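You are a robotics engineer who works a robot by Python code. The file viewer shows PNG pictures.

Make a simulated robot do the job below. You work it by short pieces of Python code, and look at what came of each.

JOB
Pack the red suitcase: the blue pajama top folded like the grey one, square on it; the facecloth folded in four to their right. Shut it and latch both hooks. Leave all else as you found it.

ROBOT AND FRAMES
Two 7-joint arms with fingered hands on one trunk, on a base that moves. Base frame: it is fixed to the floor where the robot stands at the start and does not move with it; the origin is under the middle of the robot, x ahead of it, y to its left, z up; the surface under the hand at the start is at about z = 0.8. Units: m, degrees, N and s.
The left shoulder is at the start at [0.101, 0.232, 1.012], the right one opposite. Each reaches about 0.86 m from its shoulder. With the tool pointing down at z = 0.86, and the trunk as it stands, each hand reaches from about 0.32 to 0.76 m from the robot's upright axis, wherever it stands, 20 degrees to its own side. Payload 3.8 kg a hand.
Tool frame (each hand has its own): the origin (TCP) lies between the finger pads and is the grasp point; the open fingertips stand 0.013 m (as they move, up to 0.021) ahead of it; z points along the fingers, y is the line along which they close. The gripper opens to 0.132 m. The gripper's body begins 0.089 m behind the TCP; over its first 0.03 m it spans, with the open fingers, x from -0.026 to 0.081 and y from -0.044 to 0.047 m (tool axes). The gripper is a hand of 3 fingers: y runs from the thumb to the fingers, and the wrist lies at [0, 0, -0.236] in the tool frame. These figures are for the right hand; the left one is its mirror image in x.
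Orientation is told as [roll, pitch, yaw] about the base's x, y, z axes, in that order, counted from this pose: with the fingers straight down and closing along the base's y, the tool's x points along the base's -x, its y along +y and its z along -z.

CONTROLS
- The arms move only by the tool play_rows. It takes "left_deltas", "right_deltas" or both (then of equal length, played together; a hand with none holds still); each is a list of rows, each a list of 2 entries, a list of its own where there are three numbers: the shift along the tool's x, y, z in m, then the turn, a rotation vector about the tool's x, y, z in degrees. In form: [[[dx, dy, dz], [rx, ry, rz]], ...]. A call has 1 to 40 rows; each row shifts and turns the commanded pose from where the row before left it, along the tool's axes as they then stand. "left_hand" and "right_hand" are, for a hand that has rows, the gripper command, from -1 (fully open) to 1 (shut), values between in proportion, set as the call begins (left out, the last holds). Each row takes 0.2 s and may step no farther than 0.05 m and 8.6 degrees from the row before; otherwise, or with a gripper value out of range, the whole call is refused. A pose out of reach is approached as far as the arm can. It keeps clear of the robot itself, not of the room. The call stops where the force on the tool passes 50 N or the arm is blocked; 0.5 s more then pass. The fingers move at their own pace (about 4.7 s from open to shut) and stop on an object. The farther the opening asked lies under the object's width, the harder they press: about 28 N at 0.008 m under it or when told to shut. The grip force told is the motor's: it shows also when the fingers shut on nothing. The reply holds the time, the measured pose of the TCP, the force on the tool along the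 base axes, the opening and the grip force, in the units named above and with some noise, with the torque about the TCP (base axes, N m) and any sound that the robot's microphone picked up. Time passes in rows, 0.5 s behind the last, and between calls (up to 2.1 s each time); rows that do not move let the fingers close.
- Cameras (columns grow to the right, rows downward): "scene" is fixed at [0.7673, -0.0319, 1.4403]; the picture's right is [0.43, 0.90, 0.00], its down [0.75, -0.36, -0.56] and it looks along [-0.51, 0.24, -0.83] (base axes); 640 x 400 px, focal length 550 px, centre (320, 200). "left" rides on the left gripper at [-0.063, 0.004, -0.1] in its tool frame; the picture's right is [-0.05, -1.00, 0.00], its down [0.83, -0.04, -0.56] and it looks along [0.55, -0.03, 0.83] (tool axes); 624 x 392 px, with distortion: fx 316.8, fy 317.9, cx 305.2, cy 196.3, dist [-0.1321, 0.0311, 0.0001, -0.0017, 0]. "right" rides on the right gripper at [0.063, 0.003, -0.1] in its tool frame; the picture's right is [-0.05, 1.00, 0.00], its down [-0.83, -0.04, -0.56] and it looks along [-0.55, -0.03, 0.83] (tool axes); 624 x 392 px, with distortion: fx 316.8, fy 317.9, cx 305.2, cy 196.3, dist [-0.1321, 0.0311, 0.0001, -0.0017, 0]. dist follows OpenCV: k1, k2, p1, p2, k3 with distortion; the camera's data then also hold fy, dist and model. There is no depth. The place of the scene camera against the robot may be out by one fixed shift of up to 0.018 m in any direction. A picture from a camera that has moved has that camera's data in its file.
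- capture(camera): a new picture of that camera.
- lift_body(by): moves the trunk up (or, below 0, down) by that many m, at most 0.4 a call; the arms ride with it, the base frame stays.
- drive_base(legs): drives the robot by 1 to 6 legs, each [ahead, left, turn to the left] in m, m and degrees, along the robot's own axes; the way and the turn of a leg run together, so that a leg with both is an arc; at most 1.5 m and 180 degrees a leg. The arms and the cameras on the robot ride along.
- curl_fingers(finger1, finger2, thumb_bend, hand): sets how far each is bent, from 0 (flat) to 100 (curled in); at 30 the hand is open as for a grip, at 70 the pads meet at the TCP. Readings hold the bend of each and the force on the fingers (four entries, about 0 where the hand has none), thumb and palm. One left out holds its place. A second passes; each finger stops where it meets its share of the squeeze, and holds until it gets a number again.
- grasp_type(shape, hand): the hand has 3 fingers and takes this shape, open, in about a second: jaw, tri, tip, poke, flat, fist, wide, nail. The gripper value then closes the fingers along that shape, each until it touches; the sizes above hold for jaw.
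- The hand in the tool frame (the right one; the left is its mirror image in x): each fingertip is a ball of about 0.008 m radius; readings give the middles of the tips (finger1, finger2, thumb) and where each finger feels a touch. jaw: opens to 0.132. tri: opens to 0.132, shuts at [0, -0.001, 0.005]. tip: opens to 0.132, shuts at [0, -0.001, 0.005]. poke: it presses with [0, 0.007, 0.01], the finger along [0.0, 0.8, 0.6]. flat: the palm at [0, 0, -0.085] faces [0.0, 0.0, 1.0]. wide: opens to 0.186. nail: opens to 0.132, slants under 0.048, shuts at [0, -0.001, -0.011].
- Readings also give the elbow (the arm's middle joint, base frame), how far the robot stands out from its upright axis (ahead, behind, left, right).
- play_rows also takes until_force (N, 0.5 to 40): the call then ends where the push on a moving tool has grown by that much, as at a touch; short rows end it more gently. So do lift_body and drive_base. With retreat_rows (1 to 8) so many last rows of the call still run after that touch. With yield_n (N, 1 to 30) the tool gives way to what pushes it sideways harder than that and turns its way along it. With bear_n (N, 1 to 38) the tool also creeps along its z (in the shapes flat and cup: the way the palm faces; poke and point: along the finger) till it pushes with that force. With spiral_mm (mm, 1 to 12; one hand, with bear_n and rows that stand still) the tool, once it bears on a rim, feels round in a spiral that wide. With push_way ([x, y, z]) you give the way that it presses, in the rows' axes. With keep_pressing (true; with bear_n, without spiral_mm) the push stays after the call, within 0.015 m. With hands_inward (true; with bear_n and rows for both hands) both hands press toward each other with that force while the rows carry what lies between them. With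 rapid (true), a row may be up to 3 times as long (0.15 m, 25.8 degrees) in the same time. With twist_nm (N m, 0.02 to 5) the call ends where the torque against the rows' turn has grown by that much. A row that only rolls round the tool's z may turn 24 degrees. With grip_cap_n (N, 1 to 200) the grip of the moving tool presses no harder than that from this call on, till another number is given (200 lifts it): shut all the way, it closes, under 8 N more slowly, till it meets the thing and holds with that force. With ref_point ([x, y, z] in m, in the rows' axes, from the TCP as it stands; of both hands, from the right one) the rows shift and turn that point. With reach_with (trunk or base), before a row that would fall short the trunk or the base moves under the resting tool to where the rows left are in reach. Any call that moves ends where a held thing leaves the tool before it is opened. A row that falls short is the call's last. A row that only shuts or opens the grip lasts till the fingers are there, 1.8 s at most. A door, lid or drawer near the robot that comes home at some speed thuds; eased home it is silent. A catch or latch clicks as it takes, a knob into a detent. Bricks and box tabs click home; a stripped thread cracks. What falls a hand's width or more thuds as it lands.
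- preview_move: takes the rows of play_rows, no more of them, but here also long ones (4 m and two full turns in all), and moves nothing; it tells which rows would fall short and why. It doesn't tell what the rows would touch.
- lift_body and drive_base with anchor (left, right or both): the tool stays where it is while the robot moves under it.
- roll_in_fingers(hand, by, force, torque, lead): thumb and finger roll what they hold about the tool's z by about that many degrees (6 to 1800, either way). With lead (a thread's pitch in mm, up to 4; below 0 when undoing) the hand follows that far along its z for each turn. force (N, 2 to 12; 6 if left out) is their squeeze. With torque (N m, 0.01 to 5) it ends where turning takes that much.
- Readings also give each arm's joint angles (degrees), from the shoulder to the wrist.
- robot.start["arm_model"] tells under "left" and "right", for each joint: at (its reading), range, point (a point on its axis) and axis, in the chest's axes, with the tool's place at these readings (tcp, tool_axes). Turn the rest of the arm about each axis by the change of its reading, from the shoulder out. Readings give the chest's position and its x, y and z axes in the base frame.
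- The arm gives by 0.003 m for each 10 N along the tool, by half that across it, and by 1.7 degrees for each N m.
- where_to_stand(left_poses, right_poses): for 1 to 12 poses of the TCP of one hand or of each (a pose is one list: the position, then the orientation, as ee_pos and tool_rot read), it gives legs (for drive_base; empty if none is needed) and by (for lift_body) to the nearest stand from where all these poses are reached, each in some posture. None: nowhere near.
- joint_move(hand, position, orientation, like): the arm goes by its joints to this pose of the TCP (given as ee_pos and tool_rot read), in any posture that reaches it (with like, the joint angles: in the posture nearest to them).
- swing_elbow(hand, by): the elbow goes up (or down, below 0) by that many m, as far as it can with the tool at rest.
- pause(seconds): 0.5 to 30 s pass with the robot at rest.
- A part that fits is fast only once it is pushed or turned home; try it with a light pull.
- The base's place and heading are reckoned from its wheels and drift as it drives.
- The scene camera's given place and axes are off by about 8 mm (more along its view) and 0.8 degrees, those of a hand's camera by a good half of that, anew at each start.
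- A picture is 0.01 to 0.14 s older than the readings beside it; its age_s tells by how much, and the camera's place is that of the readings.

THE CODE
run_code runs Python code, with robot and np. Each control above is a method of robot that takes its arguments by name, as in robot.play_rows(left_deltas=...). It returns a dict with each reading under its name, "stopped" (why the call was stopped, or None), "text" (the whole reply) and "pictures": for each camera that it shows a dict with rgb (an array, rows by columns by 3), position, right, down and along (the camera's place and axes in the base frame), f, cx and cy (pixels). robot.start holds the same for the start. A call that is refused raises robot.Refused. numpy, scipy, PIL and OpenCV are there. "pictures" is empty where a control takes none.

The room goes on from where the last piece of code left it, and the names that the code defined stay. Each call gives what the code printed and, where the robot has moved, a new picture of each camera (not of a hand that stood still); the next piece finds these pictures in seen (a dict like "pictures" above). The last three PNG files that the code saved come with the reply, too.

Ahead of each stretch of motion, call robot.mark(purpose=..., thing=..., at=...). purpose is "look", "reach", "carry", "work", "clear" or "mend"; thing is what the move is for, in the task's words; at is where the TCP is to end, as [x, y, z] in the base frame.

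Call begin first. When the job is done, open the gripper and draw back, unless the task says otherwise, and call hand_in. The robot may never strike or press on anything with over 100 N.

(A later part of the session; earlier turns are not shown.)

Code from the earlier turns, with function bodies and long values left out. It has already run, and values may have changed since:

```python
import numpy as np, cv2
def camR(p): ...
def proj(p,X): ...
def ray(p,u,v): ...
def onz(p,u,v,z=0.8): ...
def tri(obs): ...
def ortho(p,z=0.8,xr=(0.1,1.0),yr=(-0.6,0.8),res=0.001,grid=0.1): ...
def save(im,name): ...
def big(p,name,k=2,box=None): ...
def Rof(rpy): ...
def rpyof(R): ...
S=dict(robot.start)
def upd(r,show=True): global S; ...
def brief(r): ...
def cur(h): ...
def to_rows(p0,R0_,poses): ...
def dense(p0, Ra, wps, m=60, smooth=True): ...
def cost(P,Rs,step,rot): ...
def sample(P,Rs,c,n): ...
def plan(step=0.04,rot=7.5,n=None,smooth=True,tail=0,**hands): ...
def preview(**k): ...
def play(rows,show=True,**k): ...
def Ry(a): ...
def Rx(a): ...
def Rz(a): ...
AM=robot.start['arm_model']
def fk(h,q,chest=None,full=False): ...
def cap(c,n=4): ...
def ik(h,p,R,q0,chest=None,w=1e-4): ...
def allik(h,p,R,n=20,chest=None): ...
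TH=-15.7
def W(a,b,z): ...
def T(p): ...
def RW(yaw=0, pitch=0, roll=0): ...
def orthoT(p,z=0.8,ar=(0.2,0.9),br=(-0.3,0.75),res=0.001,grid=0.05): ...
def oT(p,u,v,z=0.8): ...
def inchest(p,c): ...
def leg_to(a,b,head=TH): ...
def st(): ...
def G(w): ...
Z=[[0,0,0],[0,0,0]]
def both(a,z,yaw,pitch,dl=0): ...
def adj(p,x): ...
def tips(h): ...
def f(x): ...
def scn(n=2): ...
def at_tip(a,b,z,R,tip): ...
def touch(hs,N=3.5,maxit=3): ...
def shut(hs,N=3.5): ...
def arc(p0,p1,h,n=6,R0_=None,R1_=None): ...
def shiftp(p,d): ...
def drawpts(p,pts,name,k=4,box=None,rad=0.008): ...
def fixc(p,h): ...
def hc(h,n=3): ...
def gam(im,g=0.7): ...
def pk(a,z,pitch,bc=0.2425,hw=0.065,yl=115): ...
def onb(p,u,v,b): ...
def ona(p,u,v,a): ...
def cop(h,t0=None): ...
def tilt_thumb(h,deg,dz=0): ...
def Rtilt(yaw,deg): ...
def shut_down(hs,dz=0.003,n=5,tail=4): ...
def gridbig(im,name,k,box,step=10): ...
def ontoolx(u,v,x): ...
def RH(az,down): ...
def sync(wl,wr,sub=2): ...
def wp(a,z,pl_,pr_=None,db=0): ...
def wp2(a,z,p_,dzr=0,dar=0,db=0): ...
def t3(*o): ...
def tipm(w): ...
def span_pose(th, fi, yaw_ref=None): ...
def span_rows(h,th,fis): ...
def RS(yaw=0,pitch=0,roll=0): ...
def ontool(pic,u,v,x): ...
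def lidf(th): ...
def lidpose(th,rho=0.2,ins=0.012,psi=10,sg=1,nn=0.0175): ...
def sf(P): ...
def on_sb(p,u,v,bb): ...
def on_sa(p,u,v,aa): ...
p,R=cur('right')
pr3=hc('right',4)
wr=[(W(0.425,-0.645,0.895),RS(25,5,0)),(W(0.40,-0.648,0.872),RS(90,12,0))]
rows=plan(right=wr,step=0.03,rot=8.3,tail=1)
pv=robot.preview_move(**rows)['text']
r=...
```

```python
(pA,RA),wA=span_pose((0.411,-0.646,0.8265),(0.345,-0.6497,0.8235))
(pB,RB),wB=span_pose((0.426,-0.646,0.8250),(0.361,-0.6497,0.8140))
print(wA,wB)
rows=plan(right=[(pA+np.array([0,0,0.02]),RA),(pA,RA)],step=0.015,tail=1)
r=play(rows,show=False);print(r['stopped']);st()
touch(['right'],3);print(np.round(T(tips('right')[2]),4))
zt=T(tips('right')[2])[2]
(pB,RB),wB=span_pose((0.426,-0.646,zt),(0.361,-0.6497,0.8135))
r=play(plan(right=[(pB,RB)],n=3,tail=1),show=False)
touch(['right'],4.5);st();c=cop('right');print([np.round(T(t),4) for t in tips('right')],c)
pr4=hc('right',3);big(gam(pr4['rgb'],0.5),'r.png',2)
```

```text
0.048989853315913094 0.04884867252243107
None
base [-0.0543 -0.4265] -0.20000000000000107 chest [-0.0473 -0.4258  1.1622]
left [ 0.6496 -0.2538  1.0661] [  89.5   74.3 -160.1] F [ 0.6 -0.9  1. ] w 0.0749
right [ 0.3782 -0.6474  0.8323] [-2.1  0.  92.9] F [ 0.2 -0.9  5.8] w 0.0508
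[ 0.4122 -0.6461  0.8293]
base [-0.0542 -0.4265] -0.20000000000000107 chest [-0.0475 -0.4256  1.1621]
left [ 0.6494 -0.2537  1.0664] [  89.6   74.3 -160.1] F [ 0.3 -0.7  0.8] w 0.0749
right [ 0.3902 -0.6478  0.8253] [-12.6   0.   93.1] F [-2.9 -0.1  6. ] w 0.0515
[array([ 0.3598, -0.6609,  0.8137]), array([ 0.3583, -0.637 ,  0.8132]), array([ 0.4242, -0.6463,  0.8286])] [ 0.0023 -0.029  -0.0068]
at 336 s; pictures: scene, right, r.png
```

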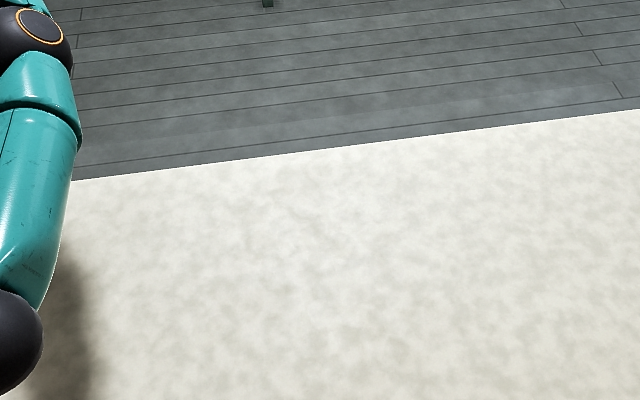

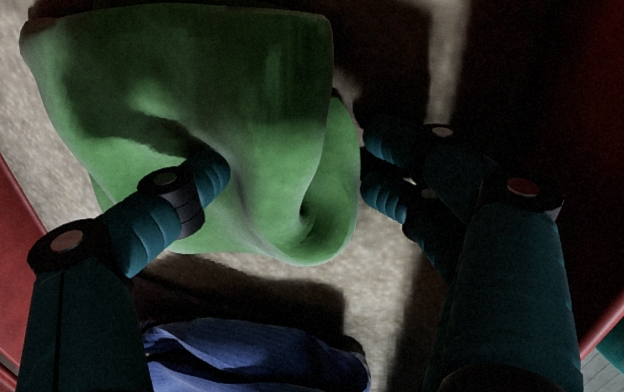

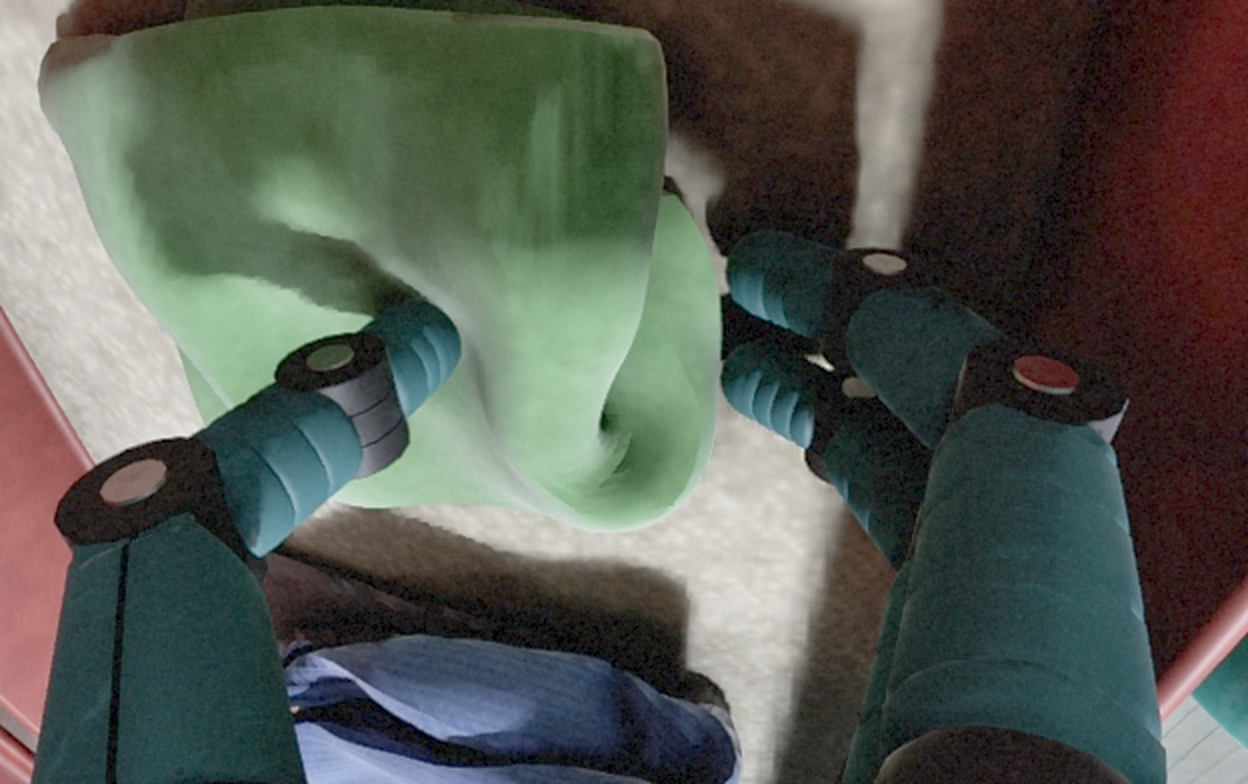

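```python
r=upd(robot.play_rows(right_deltas=[Z]*2,bear_n=4,right_hand=1,grip_cap_n=14),False);print(r['stopped']);st();print([np.round(T(t),4) for t in tips('right')],S['right_gripper_force'])
pr4=hc('right',3);big(gam(pr4['rgb'],0.5),'r.png',2)
```

```text
None
base [-0.0542 -0.4265] -0.20000000000000107 chest [-0.0471 -0.4257  1.1621]
left [ 0.6498 -0.2538  1.0664] [  89.5   74.3 -160.1] F [ 0.6 -0.9  1. ] w 0.0749
right [ 0.3918 -0.6484  0.8264] [-12.7   0.   93.1] F [1.6 0.2 3.5] w 0.0187
[array([ 0.394 , -0.66  ,  0.8229]), array([ 0.3909, -0.6364,  0.8233]), array([ 0.4248, -0.6463,  0.8289])] 14.2
at 339 s; pictures: scene, right, r.png
```

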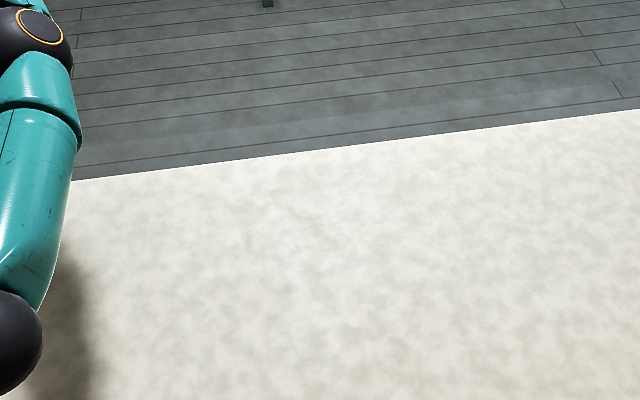

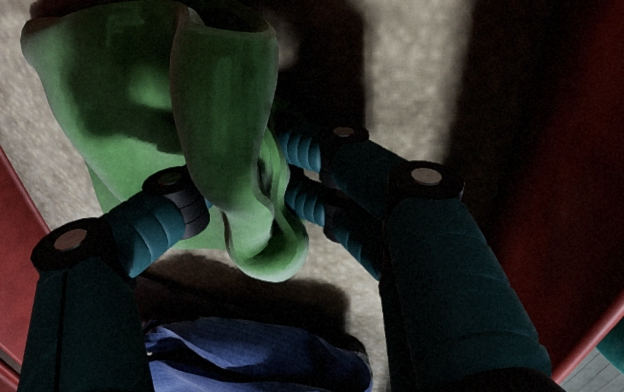

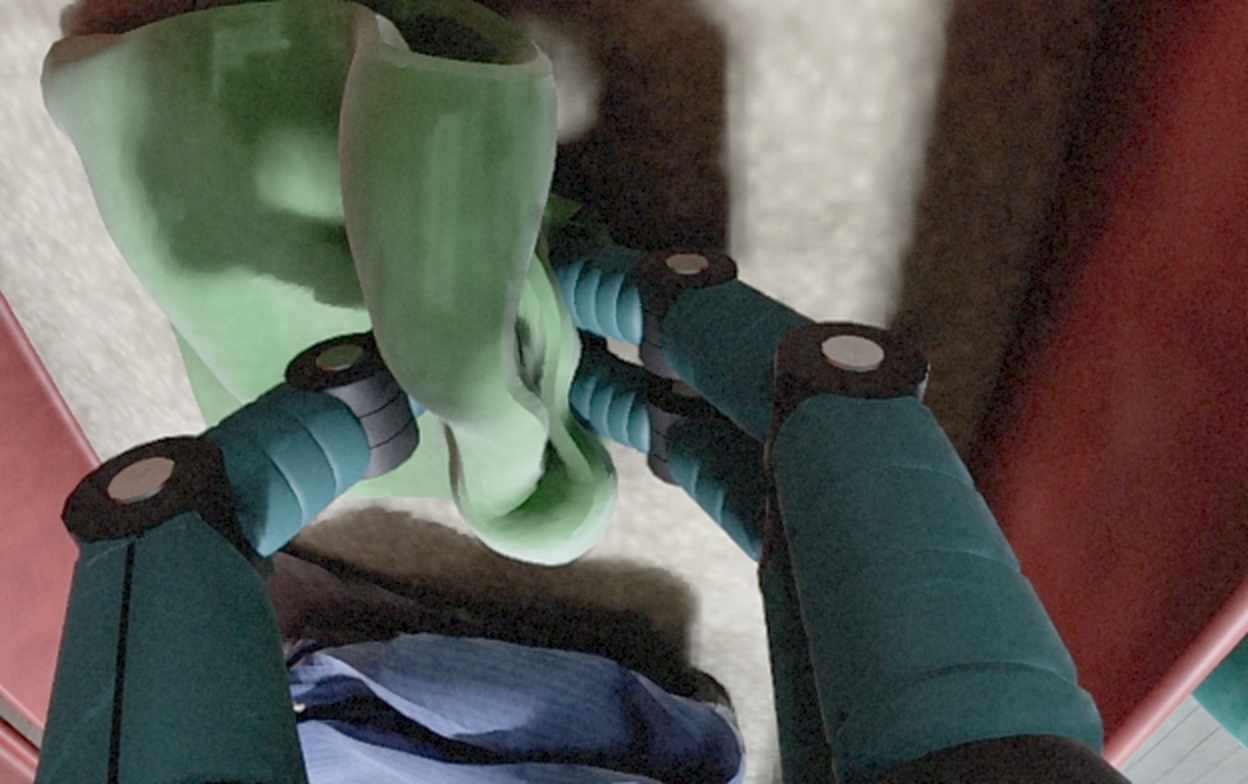

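```python
p,R=cur('right')
wr=[(p+W(0.012,0,0.06),RS(90,10,0)),(W(0.43,-0.645,0.96),RS(88,3,0)),(W(0.44,-0.62,1.025),RS(60,0,0))]
wl=[(W(0.60,-0.19,1.06),RW(90,10,-60)),(W(0.47,-0.17,1.02),RW(90,5,-25))]
rows=plan(right=wr,left=wl,step=0.025,rot=7.5,tail=1)
pv=robot.preview_move(**rows)['text'];print(len(rows['right_deltas']),pv)
if pv.startswith('every'):
    robot.mark(purpose='mend',thing='facecloth',at=[float(x) for x in W(0.44,-0.62,1.025)])
    r=play(rows,show=False);print(r['stopped']);st();print(S['right_gripper_force'])
    pl=hc('left',4);gridbig(pl['rgb'],'l.png',6,(230,250,400,392),50)
```

```text
13 every row is in reach
left fingertips at the last pose, as now bent (base frame): [[0.367, -0.27, 1.005], [0.36, -0.291, 1.016], [0.451, -0.305, 1.02]]
right fingertips at the last pose, as now bent (base frame): [[0.249, -0.725, 1.019], [0.265, -0.707, 1.02], [0.28, -0.737, 1.019]]
None
base [-0.0542 -0.4265] -0.20000000000000107 chest [-0.0475 -0.426   1.1633]
left [ 0.4706 -0.1687  1.0192] [-5.6 25.  87.7] F [ 0.1 -0.7  0.1] w 0.0749
right [ 0.4408 -0.6193  1.0227] [ 0.6  0.3 63.4] F [ 0.   0.  -0.6] w 0.0149
14.4
at 343 s; pictures: scene, right, left, l.png
```

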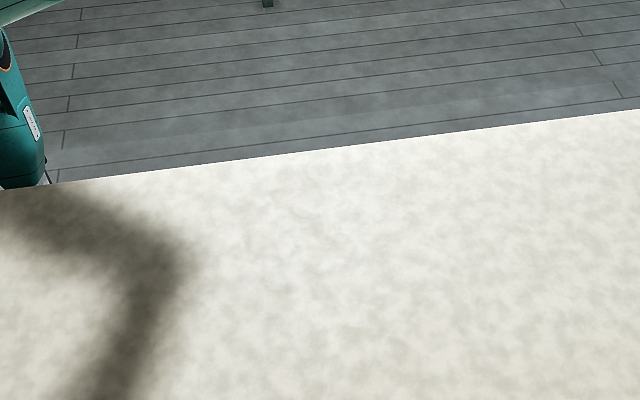

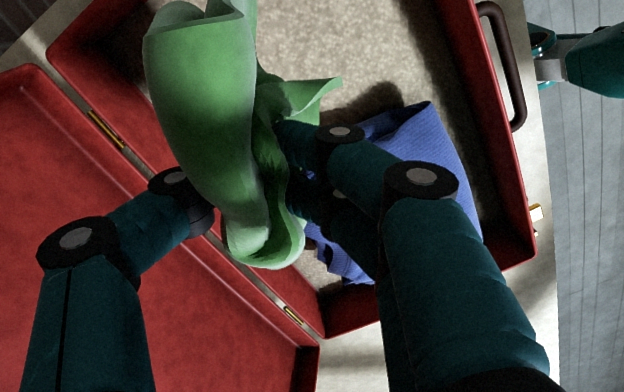

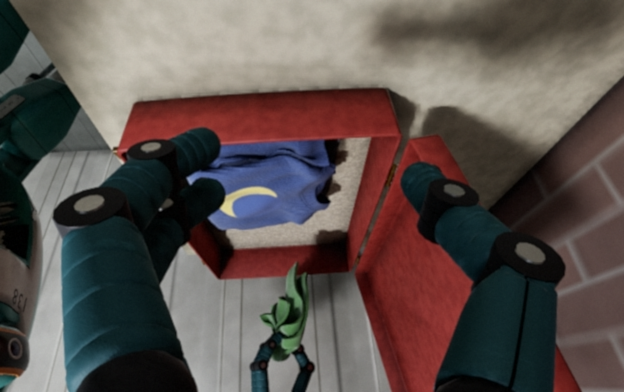

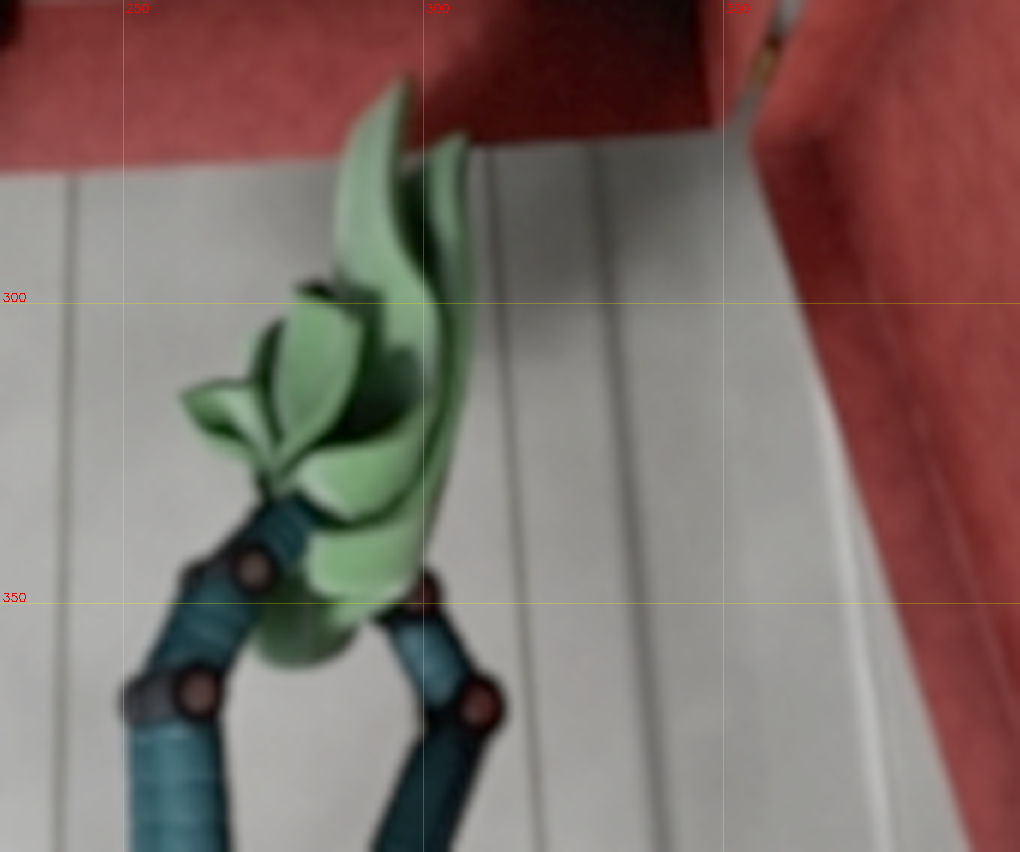

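```python
def chest_at(a,b,dz=0):
    x,y,h=S['robot x, y, heading'];cp=np.array(S['chest position']);cR=np.array(S['chest axes']).T
    Q=Rz(TH-h);return W(a,b,0)+Q@(cp-np.array([x,y,0]))+np.array([0,0,dz]),Q@cR
rng=np.random.default_rng(0)
def sols(h,p,R,ch,n=14):
    lo,hi=np.array(AM[h]['range']).T;out=[]
    for i in range(n):
        q0=lo+(hi-lo)*rng.random(7)
        q,e1,e2=ik(h,p,R,q0,ch,w=1e-5)
        if e1<0.002 and e2<1:
            m=np.min(np.minimum(q-lo,hi-q));el=T(fk(h,q,ch,full=True)[2][3]);out.append((round(m),np.round(q).tolist(),np.round(el,2).tolist()))
    return sorted(out,reverse=True)[:3]
for ba in(-0.19,-0.24):
    ch=chest_at(ba,-0.06)
    for nm,h,p_,R_ in[('L edge','left',W(0.228,0.02,0.818),RW(90,55,0)),('L far','left',W(0.43,0.02,0.89),RW(90,-10,0)),('R edge+90','right',W(0.225,0.02,0.815),RW(90,55,0)),('R edge-90','right',W(0.225,0.02,0.815),RW(-90,55,0)),('R pin','right',W(0.35,0.02,0.82),RW(-90,0,20))]:
        print(ba,nm);[print('   ',s) for s in sols(h,p_,R_,ch)]
print(S['left_joint angles'],S['right_joint angles'])
```

```text
-0.19 L edge
    (16, [18.0, 18.0, -47.0, 128.0, -29.0, -84.0, -129.0], [-0.11, 0.26, 0.85])
    (16, [7.0, 6.0, -38.0, 128.0, -33.0, -74.0, -144.0], [-0.18, 0.2, 0.84])
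    (15, [55.0, 38.0, -82.0, 129.0, -10.0, -100.0, -85.0], [0.07, 0.32, 0.97])
-0.19 L far
-0.19 R edge+90
    (14, [39.0, 2.0, -65.0, 105.0, 150.0, 97.0, 69.0], [-0.01, -0.26, 0.87])
    (11, [84.0, 9.0, -99.0, 106.0, 16.0, -104.0, -58.0], [0.15, -0.24, 1.05])
    (3, [51.0, 7.0, -74.0, 106.0, 161.0, 103.0, 83.0], [0.05, -0.28, 0.9])
-0.19 R edge-90
    (23, [111.0, -0.0, -119.0, 105.0, 40.0, -89.0, 149.0], [0.15, -0.15, 1.17])
    (22, [112.0, -1.0, -120.0, 105.0, 41.0, -88.0, 150.0], [0.15, -0.14, 1.17])
    (21, [107.0, 2.0, -116.0, 105.0, -143.0, 92.0, -34.0], [0.16, -0.16, 1.15])
-0.19 R pin
    (47, [95.0, 24.0, -89.0, 64.0, -77.0, 56.0, -125.0], [0.18, -0.29, 1.13])
    (46, [90.0, 23.0, -79.0, 64.0, 94.0, -61.0, 56.0], [0.18, -0.3, 1.11])
    (46, [89.0, 23.0, -77.0, 64.0, 92.0, -63.0, 56.0], [0.18, -0.3, 1.1])
-0.24 L edge
    (22, [90.0, 36.0, -112.0, 122.0, 10.0, -91.0, -52.0], [0.12, 0.26, 1.12])
    (22, [53.0, 38.0, -73.0, 122.0, -8.0, -92.0, -92.0], [0.02, 0.32, 0.96])
    (22, [45.0, 35.0, -65.0, 122.0, -12.0, -90.0, -100.0], [-0.02, 0.31, 0.93])
-0.24 L far
-0.24 R edge+90
    (22, [117.0, -1.0, -125.0, 99.0, 43.0, -77.0, -29.0], [0.09, -0.14, 1.2])
    (16, [72.0, 12.0, -86.0, 100.0, 3.0, -99.0, -77.0], [0.08, -0.27, 0.99])
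    (16, [29.0, -7.0, -49.0, 99.0, -39.0, -82.0, -127.0], [-0.11, -0.23, 0.86])
-0.24 R edge-90
    (22, [37.0, -1.0, -55.0, 99.0, -32.0, -88.0, 62.0], [-0.07, -0.25, 0.87])
    (18, [122.0, -5.0, -129.0, 99.0, -133.0, 72.0, -25.0], [0.08, -0.11, 1.21])
    (14, [27.0, -9.0, -47.0, 99.0, -41.0, -80.0, 51.0], [-0.13, -0.22, 0.86])
-0.24 R pin
    (33, [90.0, 14.0, -72.0, 41.0, -85.0, 67.0, -139.0], [0.12, -0.25, 1.1])
    (32, [94.0, 15.0, -82.0, 41.0, -75.0, 63.0, -140.0], [0.13, -0.25, 1.11])
    (32, [92.0, 14.0, -77.0, 41.0, -79.0, 65.0, -140.0], [0.12, -0.25, 1.1])
[71.1, 71.2, -37.9, 90.9, -76.0, 87.7, 34.7] [105.3, 64.4, -77.9, 96.8, 103.8, -90.3, -98.1]
at 343 s; pictures: none, as the robot has not moved
```

```python
def shifted(ws,ba,bb):
    x,y,h=S['robot x, y, heading'];Q=Rz(h-TH);o=np.array([x,y,0])
    return [(o+Q@(p_-W(ba,bb,0)),Q@R_) for p_,R_ in ws]
def pv_at(h,ws,ba,bb):
    ws=shifted(ws,ba,bb);rows=plan(**{h:ws},step=0.09,rot=17,smooth=False)
    return len(rows[h+'_deltas']),robot.preview_move(**rows)['text'].split('\n')[0]
def RHl(dn): return RW(180,0,-(90-dn))
for ba in(-0.13,-0.16,-0.19):
    bb=-0.06;bc=0.03
    L=[(W(0.33,0.10,1.02),RW(135,0,-55)),(W(0.33,-0.02,0.99),RHl(10)),(W(0.31,0.0,1.06),RW(135,0,-45)),(W(0.28,bc,1.08),RW(90,10,0)),(W(0.33,bc,0.98),RW(90,5,0)),(W(0.43,bc,0.89),RW(90,8,0)),(W(0.35,bc,0.92),RW(90,25,0)),(W(0.27,bc,0.88),RW(90,42,0)),(W(0.24,bc,0.825),RW(90,52,0))]
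    print(ba,'L',pv_at('left',L,ba,bb))
    for yw in(-90,90):
        Rr=[(W(0.33,-0.16,1.05),RW(20,0,40)),(W(0.33,-0.10,1.06),RW(0,0,75)),(W(0.31,-0.13,1.0),RW(yw/2,0,45)),(W(0.30,bc,0.83),RW(yw,0,20)),(W(0.30,bc-0.12,0.90),RW(yw,20,20)),(W(0.19,bc,0.85),RW(yw,55,0)),(W(0.225,bc,0.815),RW(yw,55,0))]
        print(ba,'R',yw,pv_at('right',Rr,ba,bb))
```

```text
-0.13 L (19, 'every row is in reach')
-0.13 R -90 (17, "right hand would fall short: row 16, 17 (row 16: the arm would meet the robot's body; short by 0.064 m and 15.0 degrees; another posture of the arm reaches the last pose; with reach_with the robot looks for a place from which the rows are in reach)")
-0.13 R 90 (17, "right hand would fall short: row 16, 17 (row 16: the arm would meet the robot's body; short by 0.064 m and 15.0 degrees; another posture of the arm reaches the last pose; with reach_with the robot looks for a place from which the rows are in reach)")
-0.16 L (19, 'every row is in reach')
-0.16 R -90 (17, "right hand would fall short: row 16, 17 (row 16: the arm would meet the robot's body; short by 0.042 m and 10.0 degrees; another posture of the arm reaches the last pose; with reach_with the robot looks for a place from which the rows are in reach)")
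-0.16 R 90 (17, "right hand would fall short: row 16, 17 (row 16: the arm would meet the robot's body; short by 0.042 m and 10.0 degrees; another posture of the arm reaches the last pose; with reach_with the robot looks for a place from which the rows are in reach)")
-0.19 L (19, 'every row is in reach')
-0.19 R -90 (17, 'every row is in reach')
-0.19 R 90 (17, 'every row is in reach')
at 343 s; pictures: scene
```

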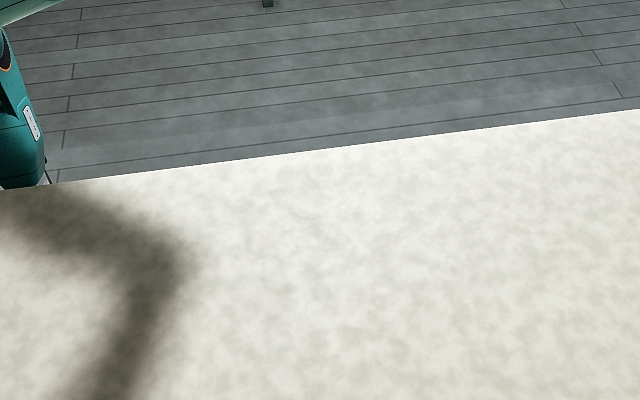

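```python
ps=scn(1);print('leg on floor',np.round(oT(ps,268,7,0.0),3),' top row',np.round(oT(ps,100,0,0.0),3))
bb=0.0;ba=-0.19;bc=0.02
L=[(W(0.33,0.16,1.02),RW(135,0,-55)),(W(0.33,0.02,0.99),RHl(10)),(W(0.31,0.02,1.06),RW(135,0,-45)),(W(0.28,bc,1.08),RW(90,10,0)),(W(0.33,bc,0.98),RW(90,5,0)),(W(0.43,bc,0.89),RW(90,8,0)),(W(0.35,bc,0.92),RW(90,25,0)),(W(0.27,bc,0.88),RW(90,42,0)),(W(0.24,bc,0.825),RW(90,52,0))]
print('L',pv_at('left',L,ba,bb))
for yw in(-90,90):
    Rr=[(W(0.33,-0.12,1.05),RW(20,0,40)),(W(0.33,-0.06,1.06),RW(0,0,75)),(W(0.31,-0.10,1.0),RW(yw/2,0,45)),(W(0.30,bc,0.83),RW(yw,0,20)),(W(0.30,bc-0.12,0.90),RW(yw,20,20)),(W(0.19,bc,0.85),RW(yw,55,0)),(W(0.225,bc,0.815),RW(yw,55,0))]
    print('R',yw,pv_at('right',Rr,ba,bb))
```

```text
leg on floor [-1.191  0.265  0.   ]  top row [-1.365 -0.419  0.   ]
L (19, 'every row is in reach')
R -90 (17, "right hand would fall short: row 16 (row 16: the arm would meet the robot's body; short by 0.007 m and 2.0 degrees; another posture of the arm reaches the last pose; with reach_with the robot looks for a place from which the rows are in reach)")
R 90 (17, "right hand would fall short: row 16 (row 16: the arm would meet the robot's body; short by 0.007 m and 2.0 degrees; another posture of the arm reaches the last pose; with reach_with the robot looks for a place from which the rows are in reach)")
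at 343 s; pictures: scene
```

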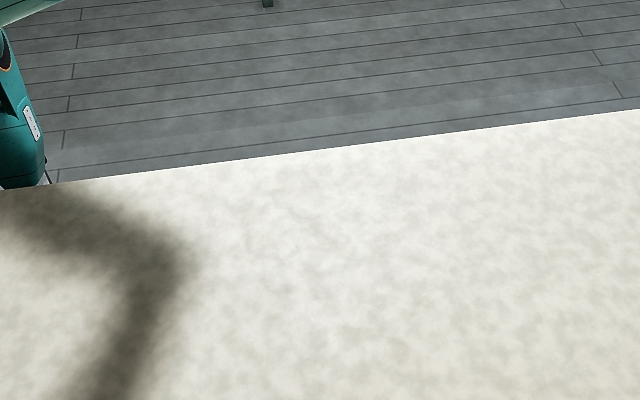

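```python
robot.mark(purpose='mend',thing='facecloth',at=[float(x) for x in W(0.33,-0.07,1.07)])
r=upd(robot.drive_base(legs=[leg_to(-0.20,-0.03)]),False);print(r['stopped']);st()
wr=[(W(0.32,-0.14,1.05),RW(25,0,38)),(W(0.33,-0.07,1.07),RW(0,0,75))]
wl=[(W(0.33,0.16,1.02),RW(135,0,-55)),(W(0.33,0.10,0.99),RHl(10))]
rows=plan(right=wr,left=wl,step=0.03,rot=8,tail=1)
pv=robot.preview_move(**rows)['text'];print(len(rows['right_deltas']),pv)
if pv.startswith('every'):
    r=play(rows,show=False);print(r['stopped']);st();print(S['right_gripper_force'])
    ps=scn(3);pl=hc('left',4);pr4=hc('right',3)
    gridbig(ps['rgb'],'s.png',4,(0,80,260,280),20);big(gam(pl['rgb'],0.6),'l.png',2)
```

```text
None
base [-0.1999 -0.0233] 0.6999999999999993 chest [-0.2007 -0.0255  1.1638]
left [0.3158 0.2354 1.0196] [-5.6 25.1 88.1] F [-0.2 -0.6 -0.2] w 0.0749
right [ 0.2893 -0.2152  1.0228] [ 0.5  0.3 63.9] F [-0.3  0.1 -0.4] w 0.0149
15 every row is in reach
left fingertips at the last pose, as now bent (base frame): [[0.33, -0.004, 1.033], [0.353, -0.009, 1.034], [0.346, 0.01, 0.944]]
right fingertips at the last pose, as now bent (base frame): [[0.288, -0.151, 1.067], [0.312, -0.157, 1.068], [0.298, -0.161, 1.04]]
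None
base [-0.1997 -0.0234] 0.6999999999999993 chest [-0.2007 -0.0263  1.1639]
left [0.3305 0.0992 0.9902] [  80.1    0.  -179.9] F [ 0.4 -1.2  0.5] w 0.0749
right [ 0.3309 -0.0711  1.0704] [74.9  0.2  0. ] F [-0.  -0.2 -1.2] w 0.0126
14.2
at 351 s; pictures: scene, right, left, s.png, l.png
```

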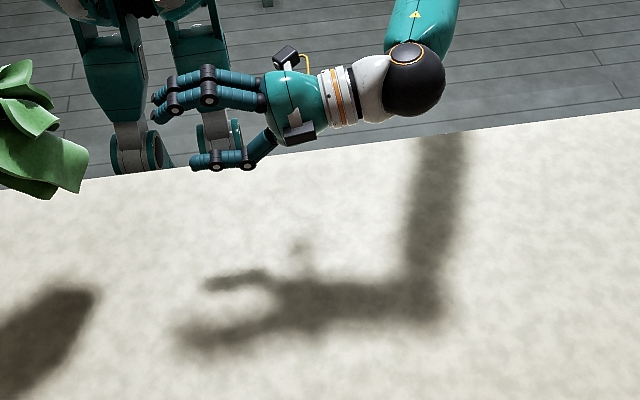

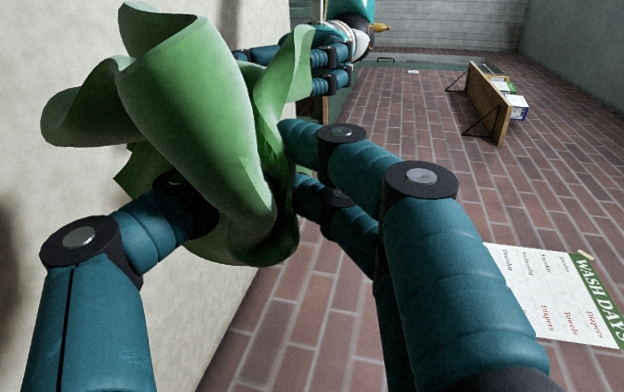

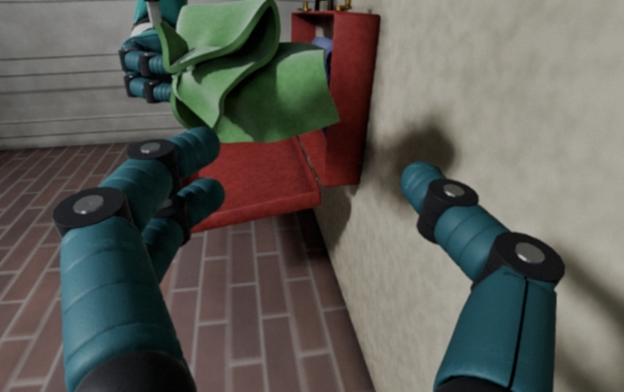

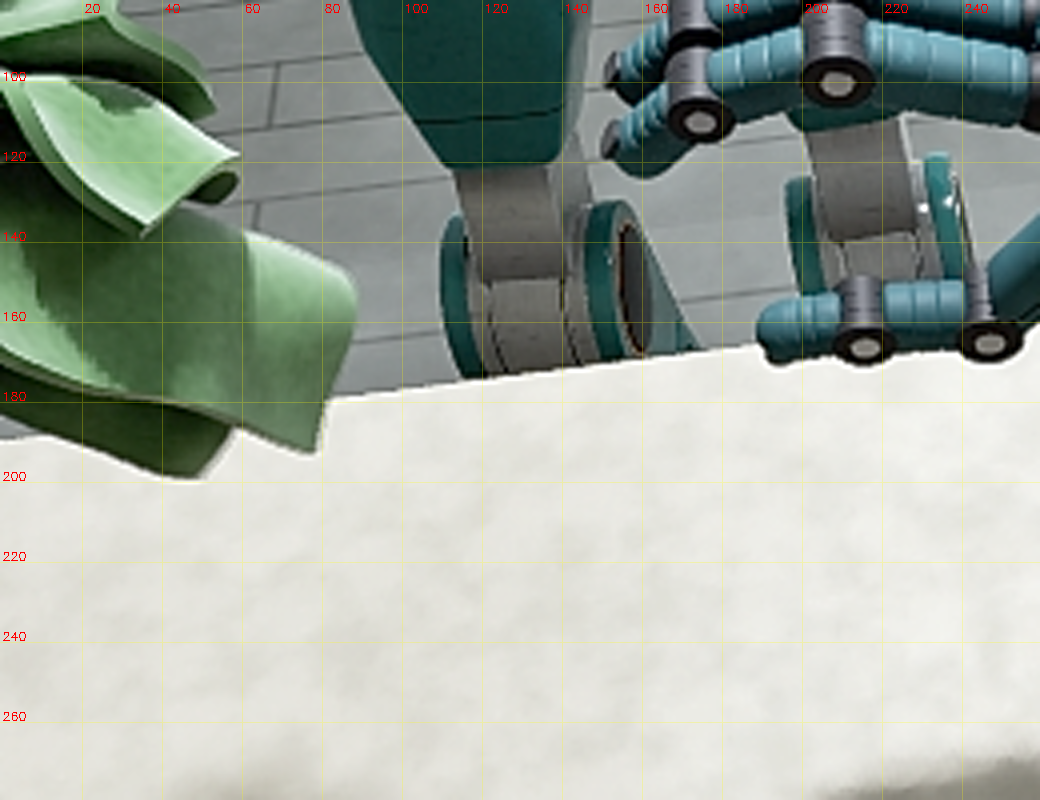

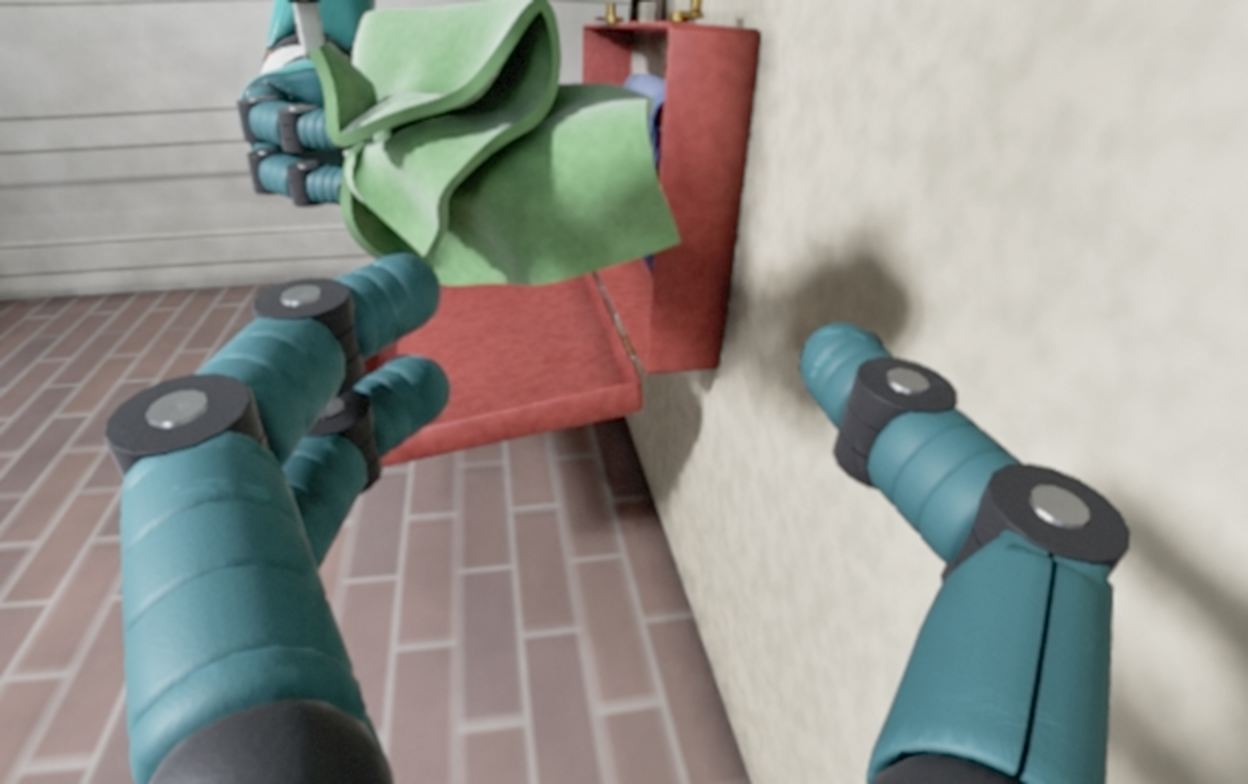

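```python
A0=0.355
wr=[(W(0.345,-0.075,0.99),RW(0,0,45)),(W(A0,-0.075,0.925),RW(0,0,28)),(W(A0,-0.04,0.892),RW(0,0,36)),(W(A0,0.0,0.868),RW(0,0,52)),(W(A0,0.04,0.858),RW(0,0,58))]
rows=plan(right=wr,step=0.02,rot=7,tail=1)
pv=robot.preview_move(**rows)['text'];print(len(rows['right_deltas']),pv)
if pv.startswith('every'):
    robot.mark(purpose='mend',thing='facecloth',at=[float(x) for x in W(A0,0.04,0.858)])
    r=play(rows,show=False);print(r['stopped']);st()
    ps=scn(3);pr4=hc('right',3)
    gridbig(ps['rgb'],'s.png',4,(0,110,280,320),50);big(gam(pr4['rgb'],0.6),'r.png',2)
```

```text
16 every row is in reach
right fingertips at the last pose, as now bent (base frame): [[0.342, -0.05, 0.854], [0.366, -0.056, 0.855], [0.35, -0.068, 0.832]]
None
base [-0.1998 -0.0234] 0.6999999999999993 chest [-0.2006 -0.0265  1.1638]
left [0.3305 0.0991 0.9902] [  80.     0.1 -179.9] F [ 0.4 -1.3  0.6] w 0.0749
right [0.3551 0.0409 0.8578] [58.2  0.  -0.3] F [-0.2 -0.4 -0.1] w 0.0128
at 355 s; pictures: scene, right, s.png, r.png
```

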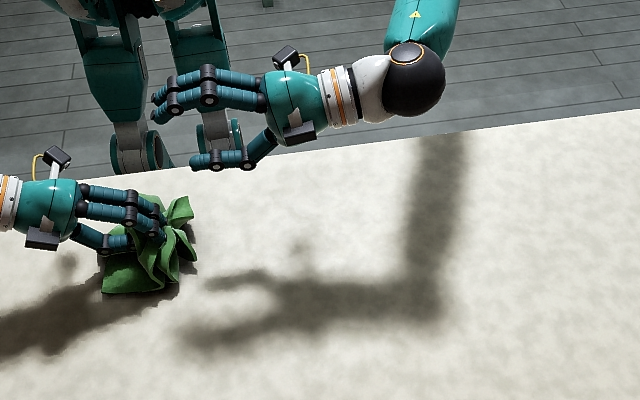

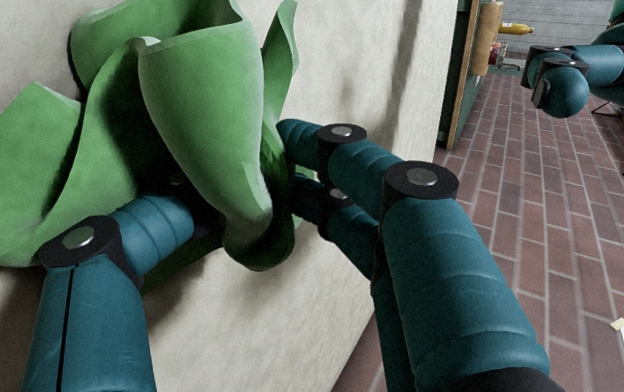

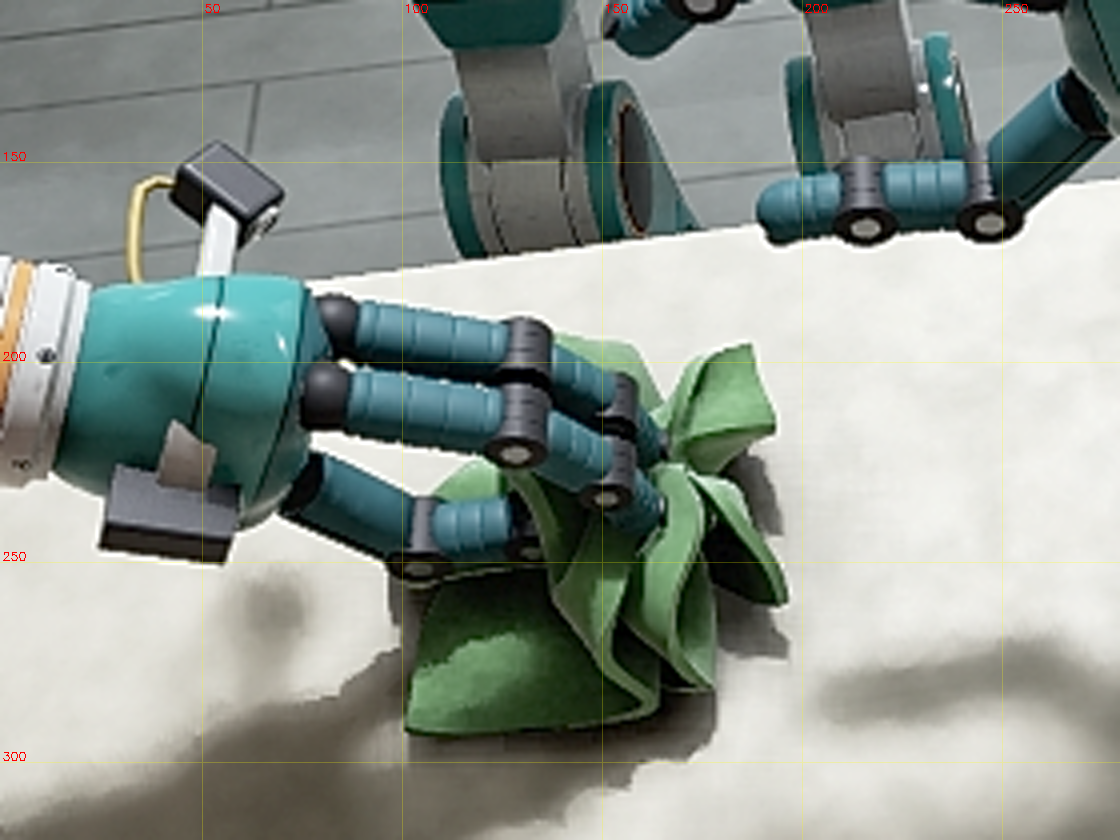

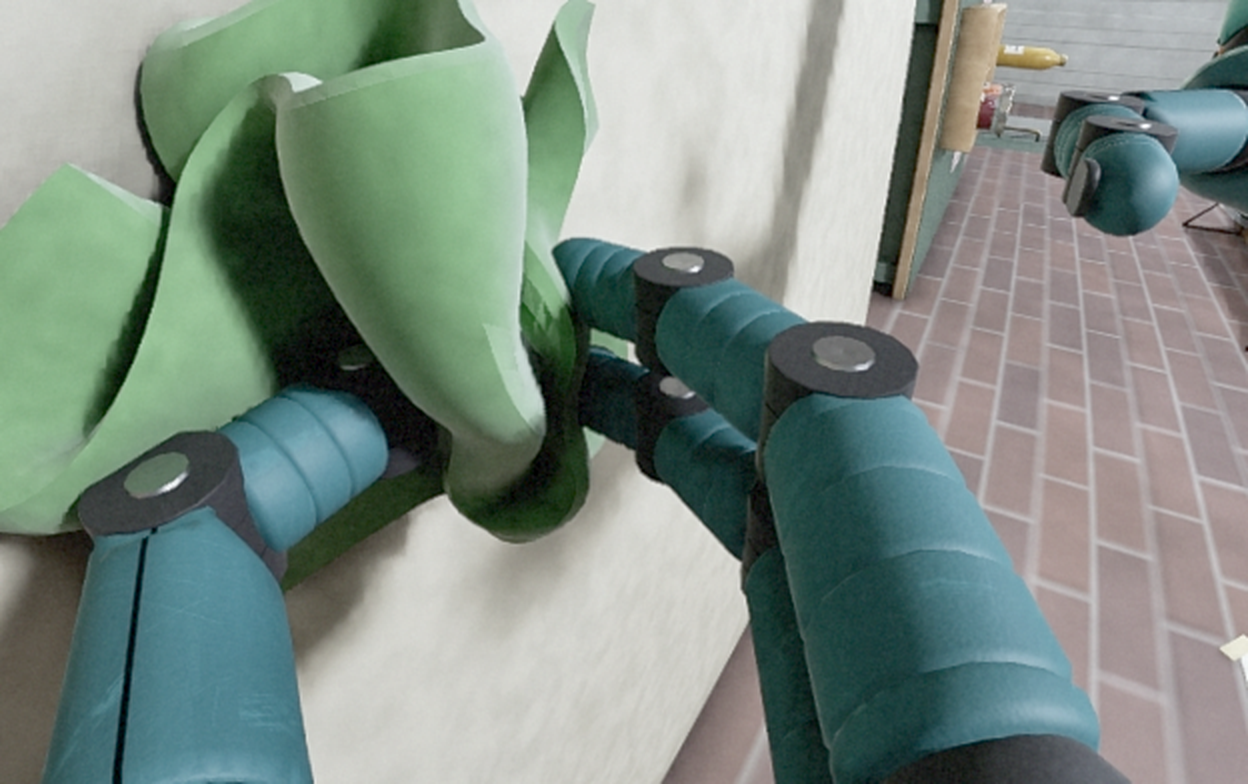

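```python
wr=[(W(A0,0.040,0.848),RW(0,0,42)),(W(A0,0.032,0.834),RW(0,0,20)),(W(A0,0.024,0.823),RW(0,0,0))]
r=play(plan(right=wr,step=0.012,rot=7,tail=1),show=False,until_force=5);print(r['stopped']);st()
touch(['right'],3);st();print([np.round(T(t),4) for t in tips('right')],cop('right'))
ps=scn(3);pr4=hc('right',3)
gridbig(ps['rgb'],'s.png',4,(0,110,280,320),50);big(gam(pr4['rgb'],0.6),'r.png',2)
```

```text
stopped in row 7 (right hand): the force on the tool changed by as much as was asked; the commanded pose now lies on the row's line, as far along as the tool got
base [-0.1998 -0.0235] 0.6999999999999993 chest [-0.201  -0.0266  1.1642]
left [0.3304 0.0989 0.9901] [ 80.    0.1 180. ] F [ 0.4 -1.3  0.8] w 0.0749
right [0.3558 0.0323 0.8377] [22.3  0.   0.1] F [-0.2 -0.4  2.3] w 0.0133
base [-0.1998 -0.0235] 0.6999999999999993 chest [-0.201  -0.0266  1.1642]
left [0.3304 0.0989 0.9901] [ 80.    0.1 180. ] F [ 0.4 -1.3  0.8] w 0.0749
right [0.3558 0.0323 0.8377] [22.3  0.   0.1] F [-0.2 -0.4  2.3] w 0.0133
[array([0.3442, 0.0308, 0.8333]), array([0.3677, 0.0308, 0.834 ]), array([0.3555, 0.0063, 0.8228])] [ 0.0101 -0.0015  0.0006]
at 357 s; pictures: scene, right, s.png, r.png
```

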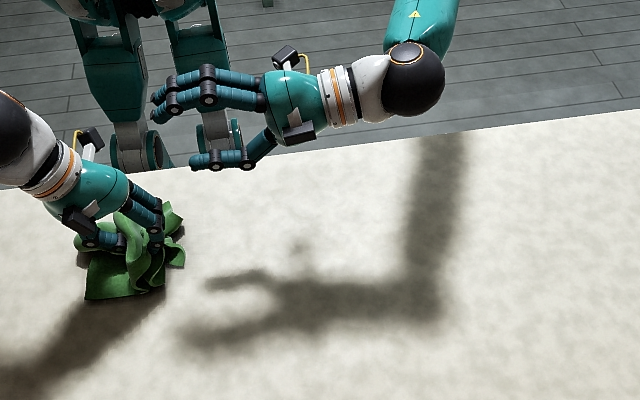

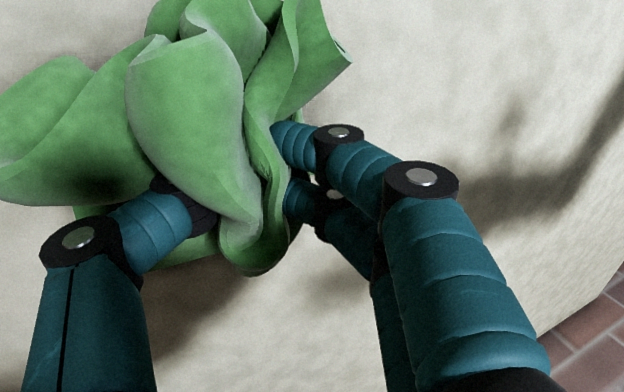

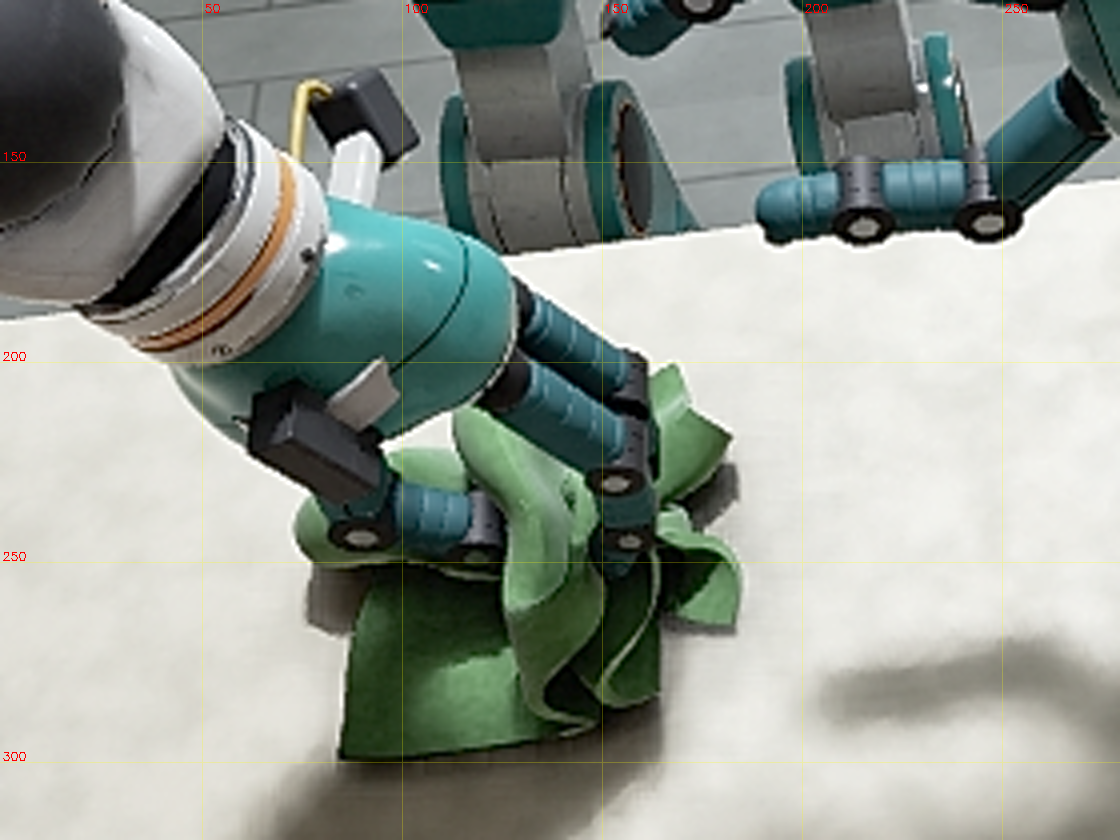

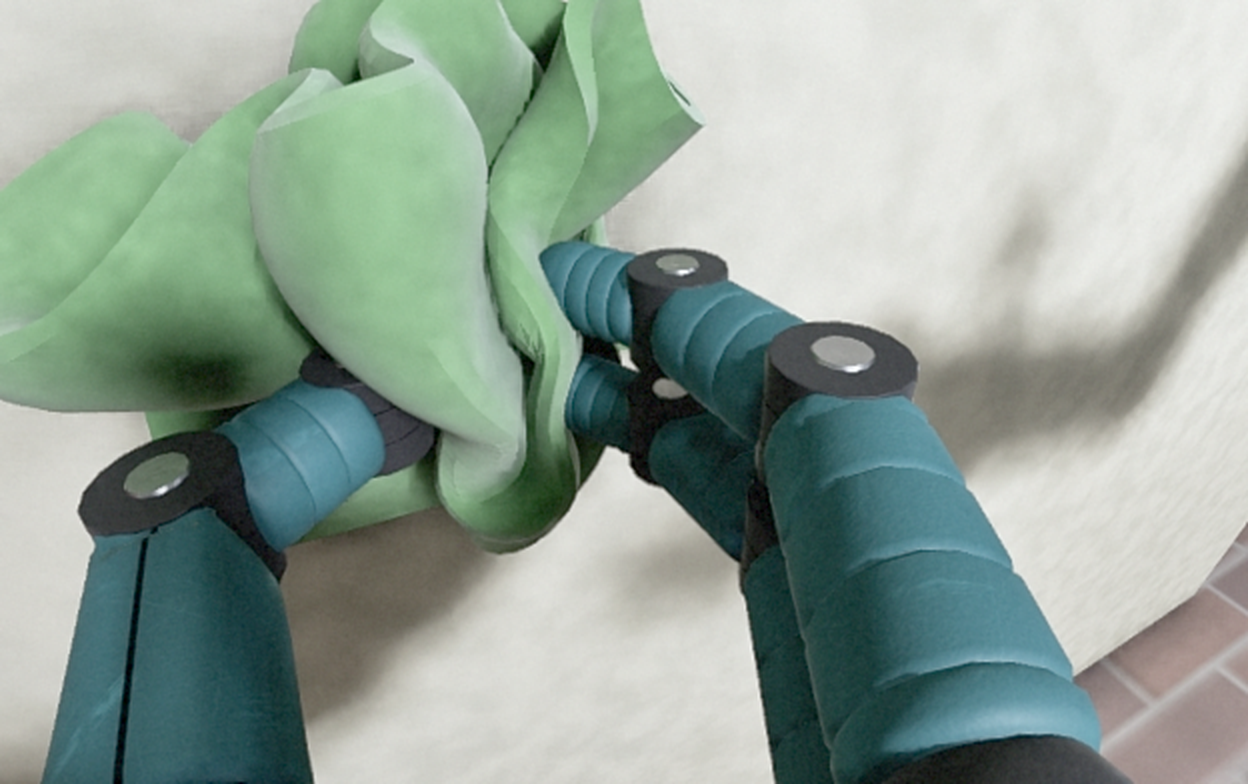

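```python
p,R=cur('right')
wr=[(p+W(0,-0.01,0.06),RW(5,0,15)),(W(0.355,0.0,1.0),RW(45,0,5)),(W(0.35,0.02,1.09),RW(90,0,0))]
wl=[(W(0.34,0.20,0.99),RW(140,0,-75)),(W(0.35,0.19,0.985),RH(-90,5))]
rows=plan(right=wr,left=wl,step=0.025,rot=8,tail=1)
pv=robot.preview_move(**rows)['text'];print(len(rows['right_deltas']),pv)
if pv.startswith('every'):
    robot.mark(purpose='mend',thing='facecloth',at=[float(x) for x in W(0.35,0.02,1.09)])
    r=play(rows,show=False,left_hand=G(0.045));print(r['stopped']);st()
    ps=scn(3);pl=hc('left',4);pr4=hc('right',3)
    gridbig(ps['rgb'],'s.png',5,(0,70,220,260),20);big(gam(pl['rgb'],0.6),'l.png',2)
```

```text
15 every row is in reach
left fingertips at the last pose, as now bent (base frame): [[0.344, 0.096, 0.972], [0.344, 0.095, 0.996], [0.432, 0.072, 0.984]]
right fingertips at the last pose, as now bent (base frame): [[0.342, -0.088, 1.086], [0.348, -0.064, 1.086], [0.371, -0.083, 1.085]]
None
base [-0.1997 -0.0234] 0.6999999999999993 chest [-0.2009 -0.026   1.1643]
left [0.3505 0.1906 0.9844] [ 0.1 85.1 90.2] F [ 0.4 -1.3  0.9] w 0.0454
right [0.3494 0.0199 1.0898] [ 0.   0.  90.3] F [-0.1  0.1 -0.6] w 0.0128
at 361 s; pictures: scene, right, left, s.png, l.png
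```

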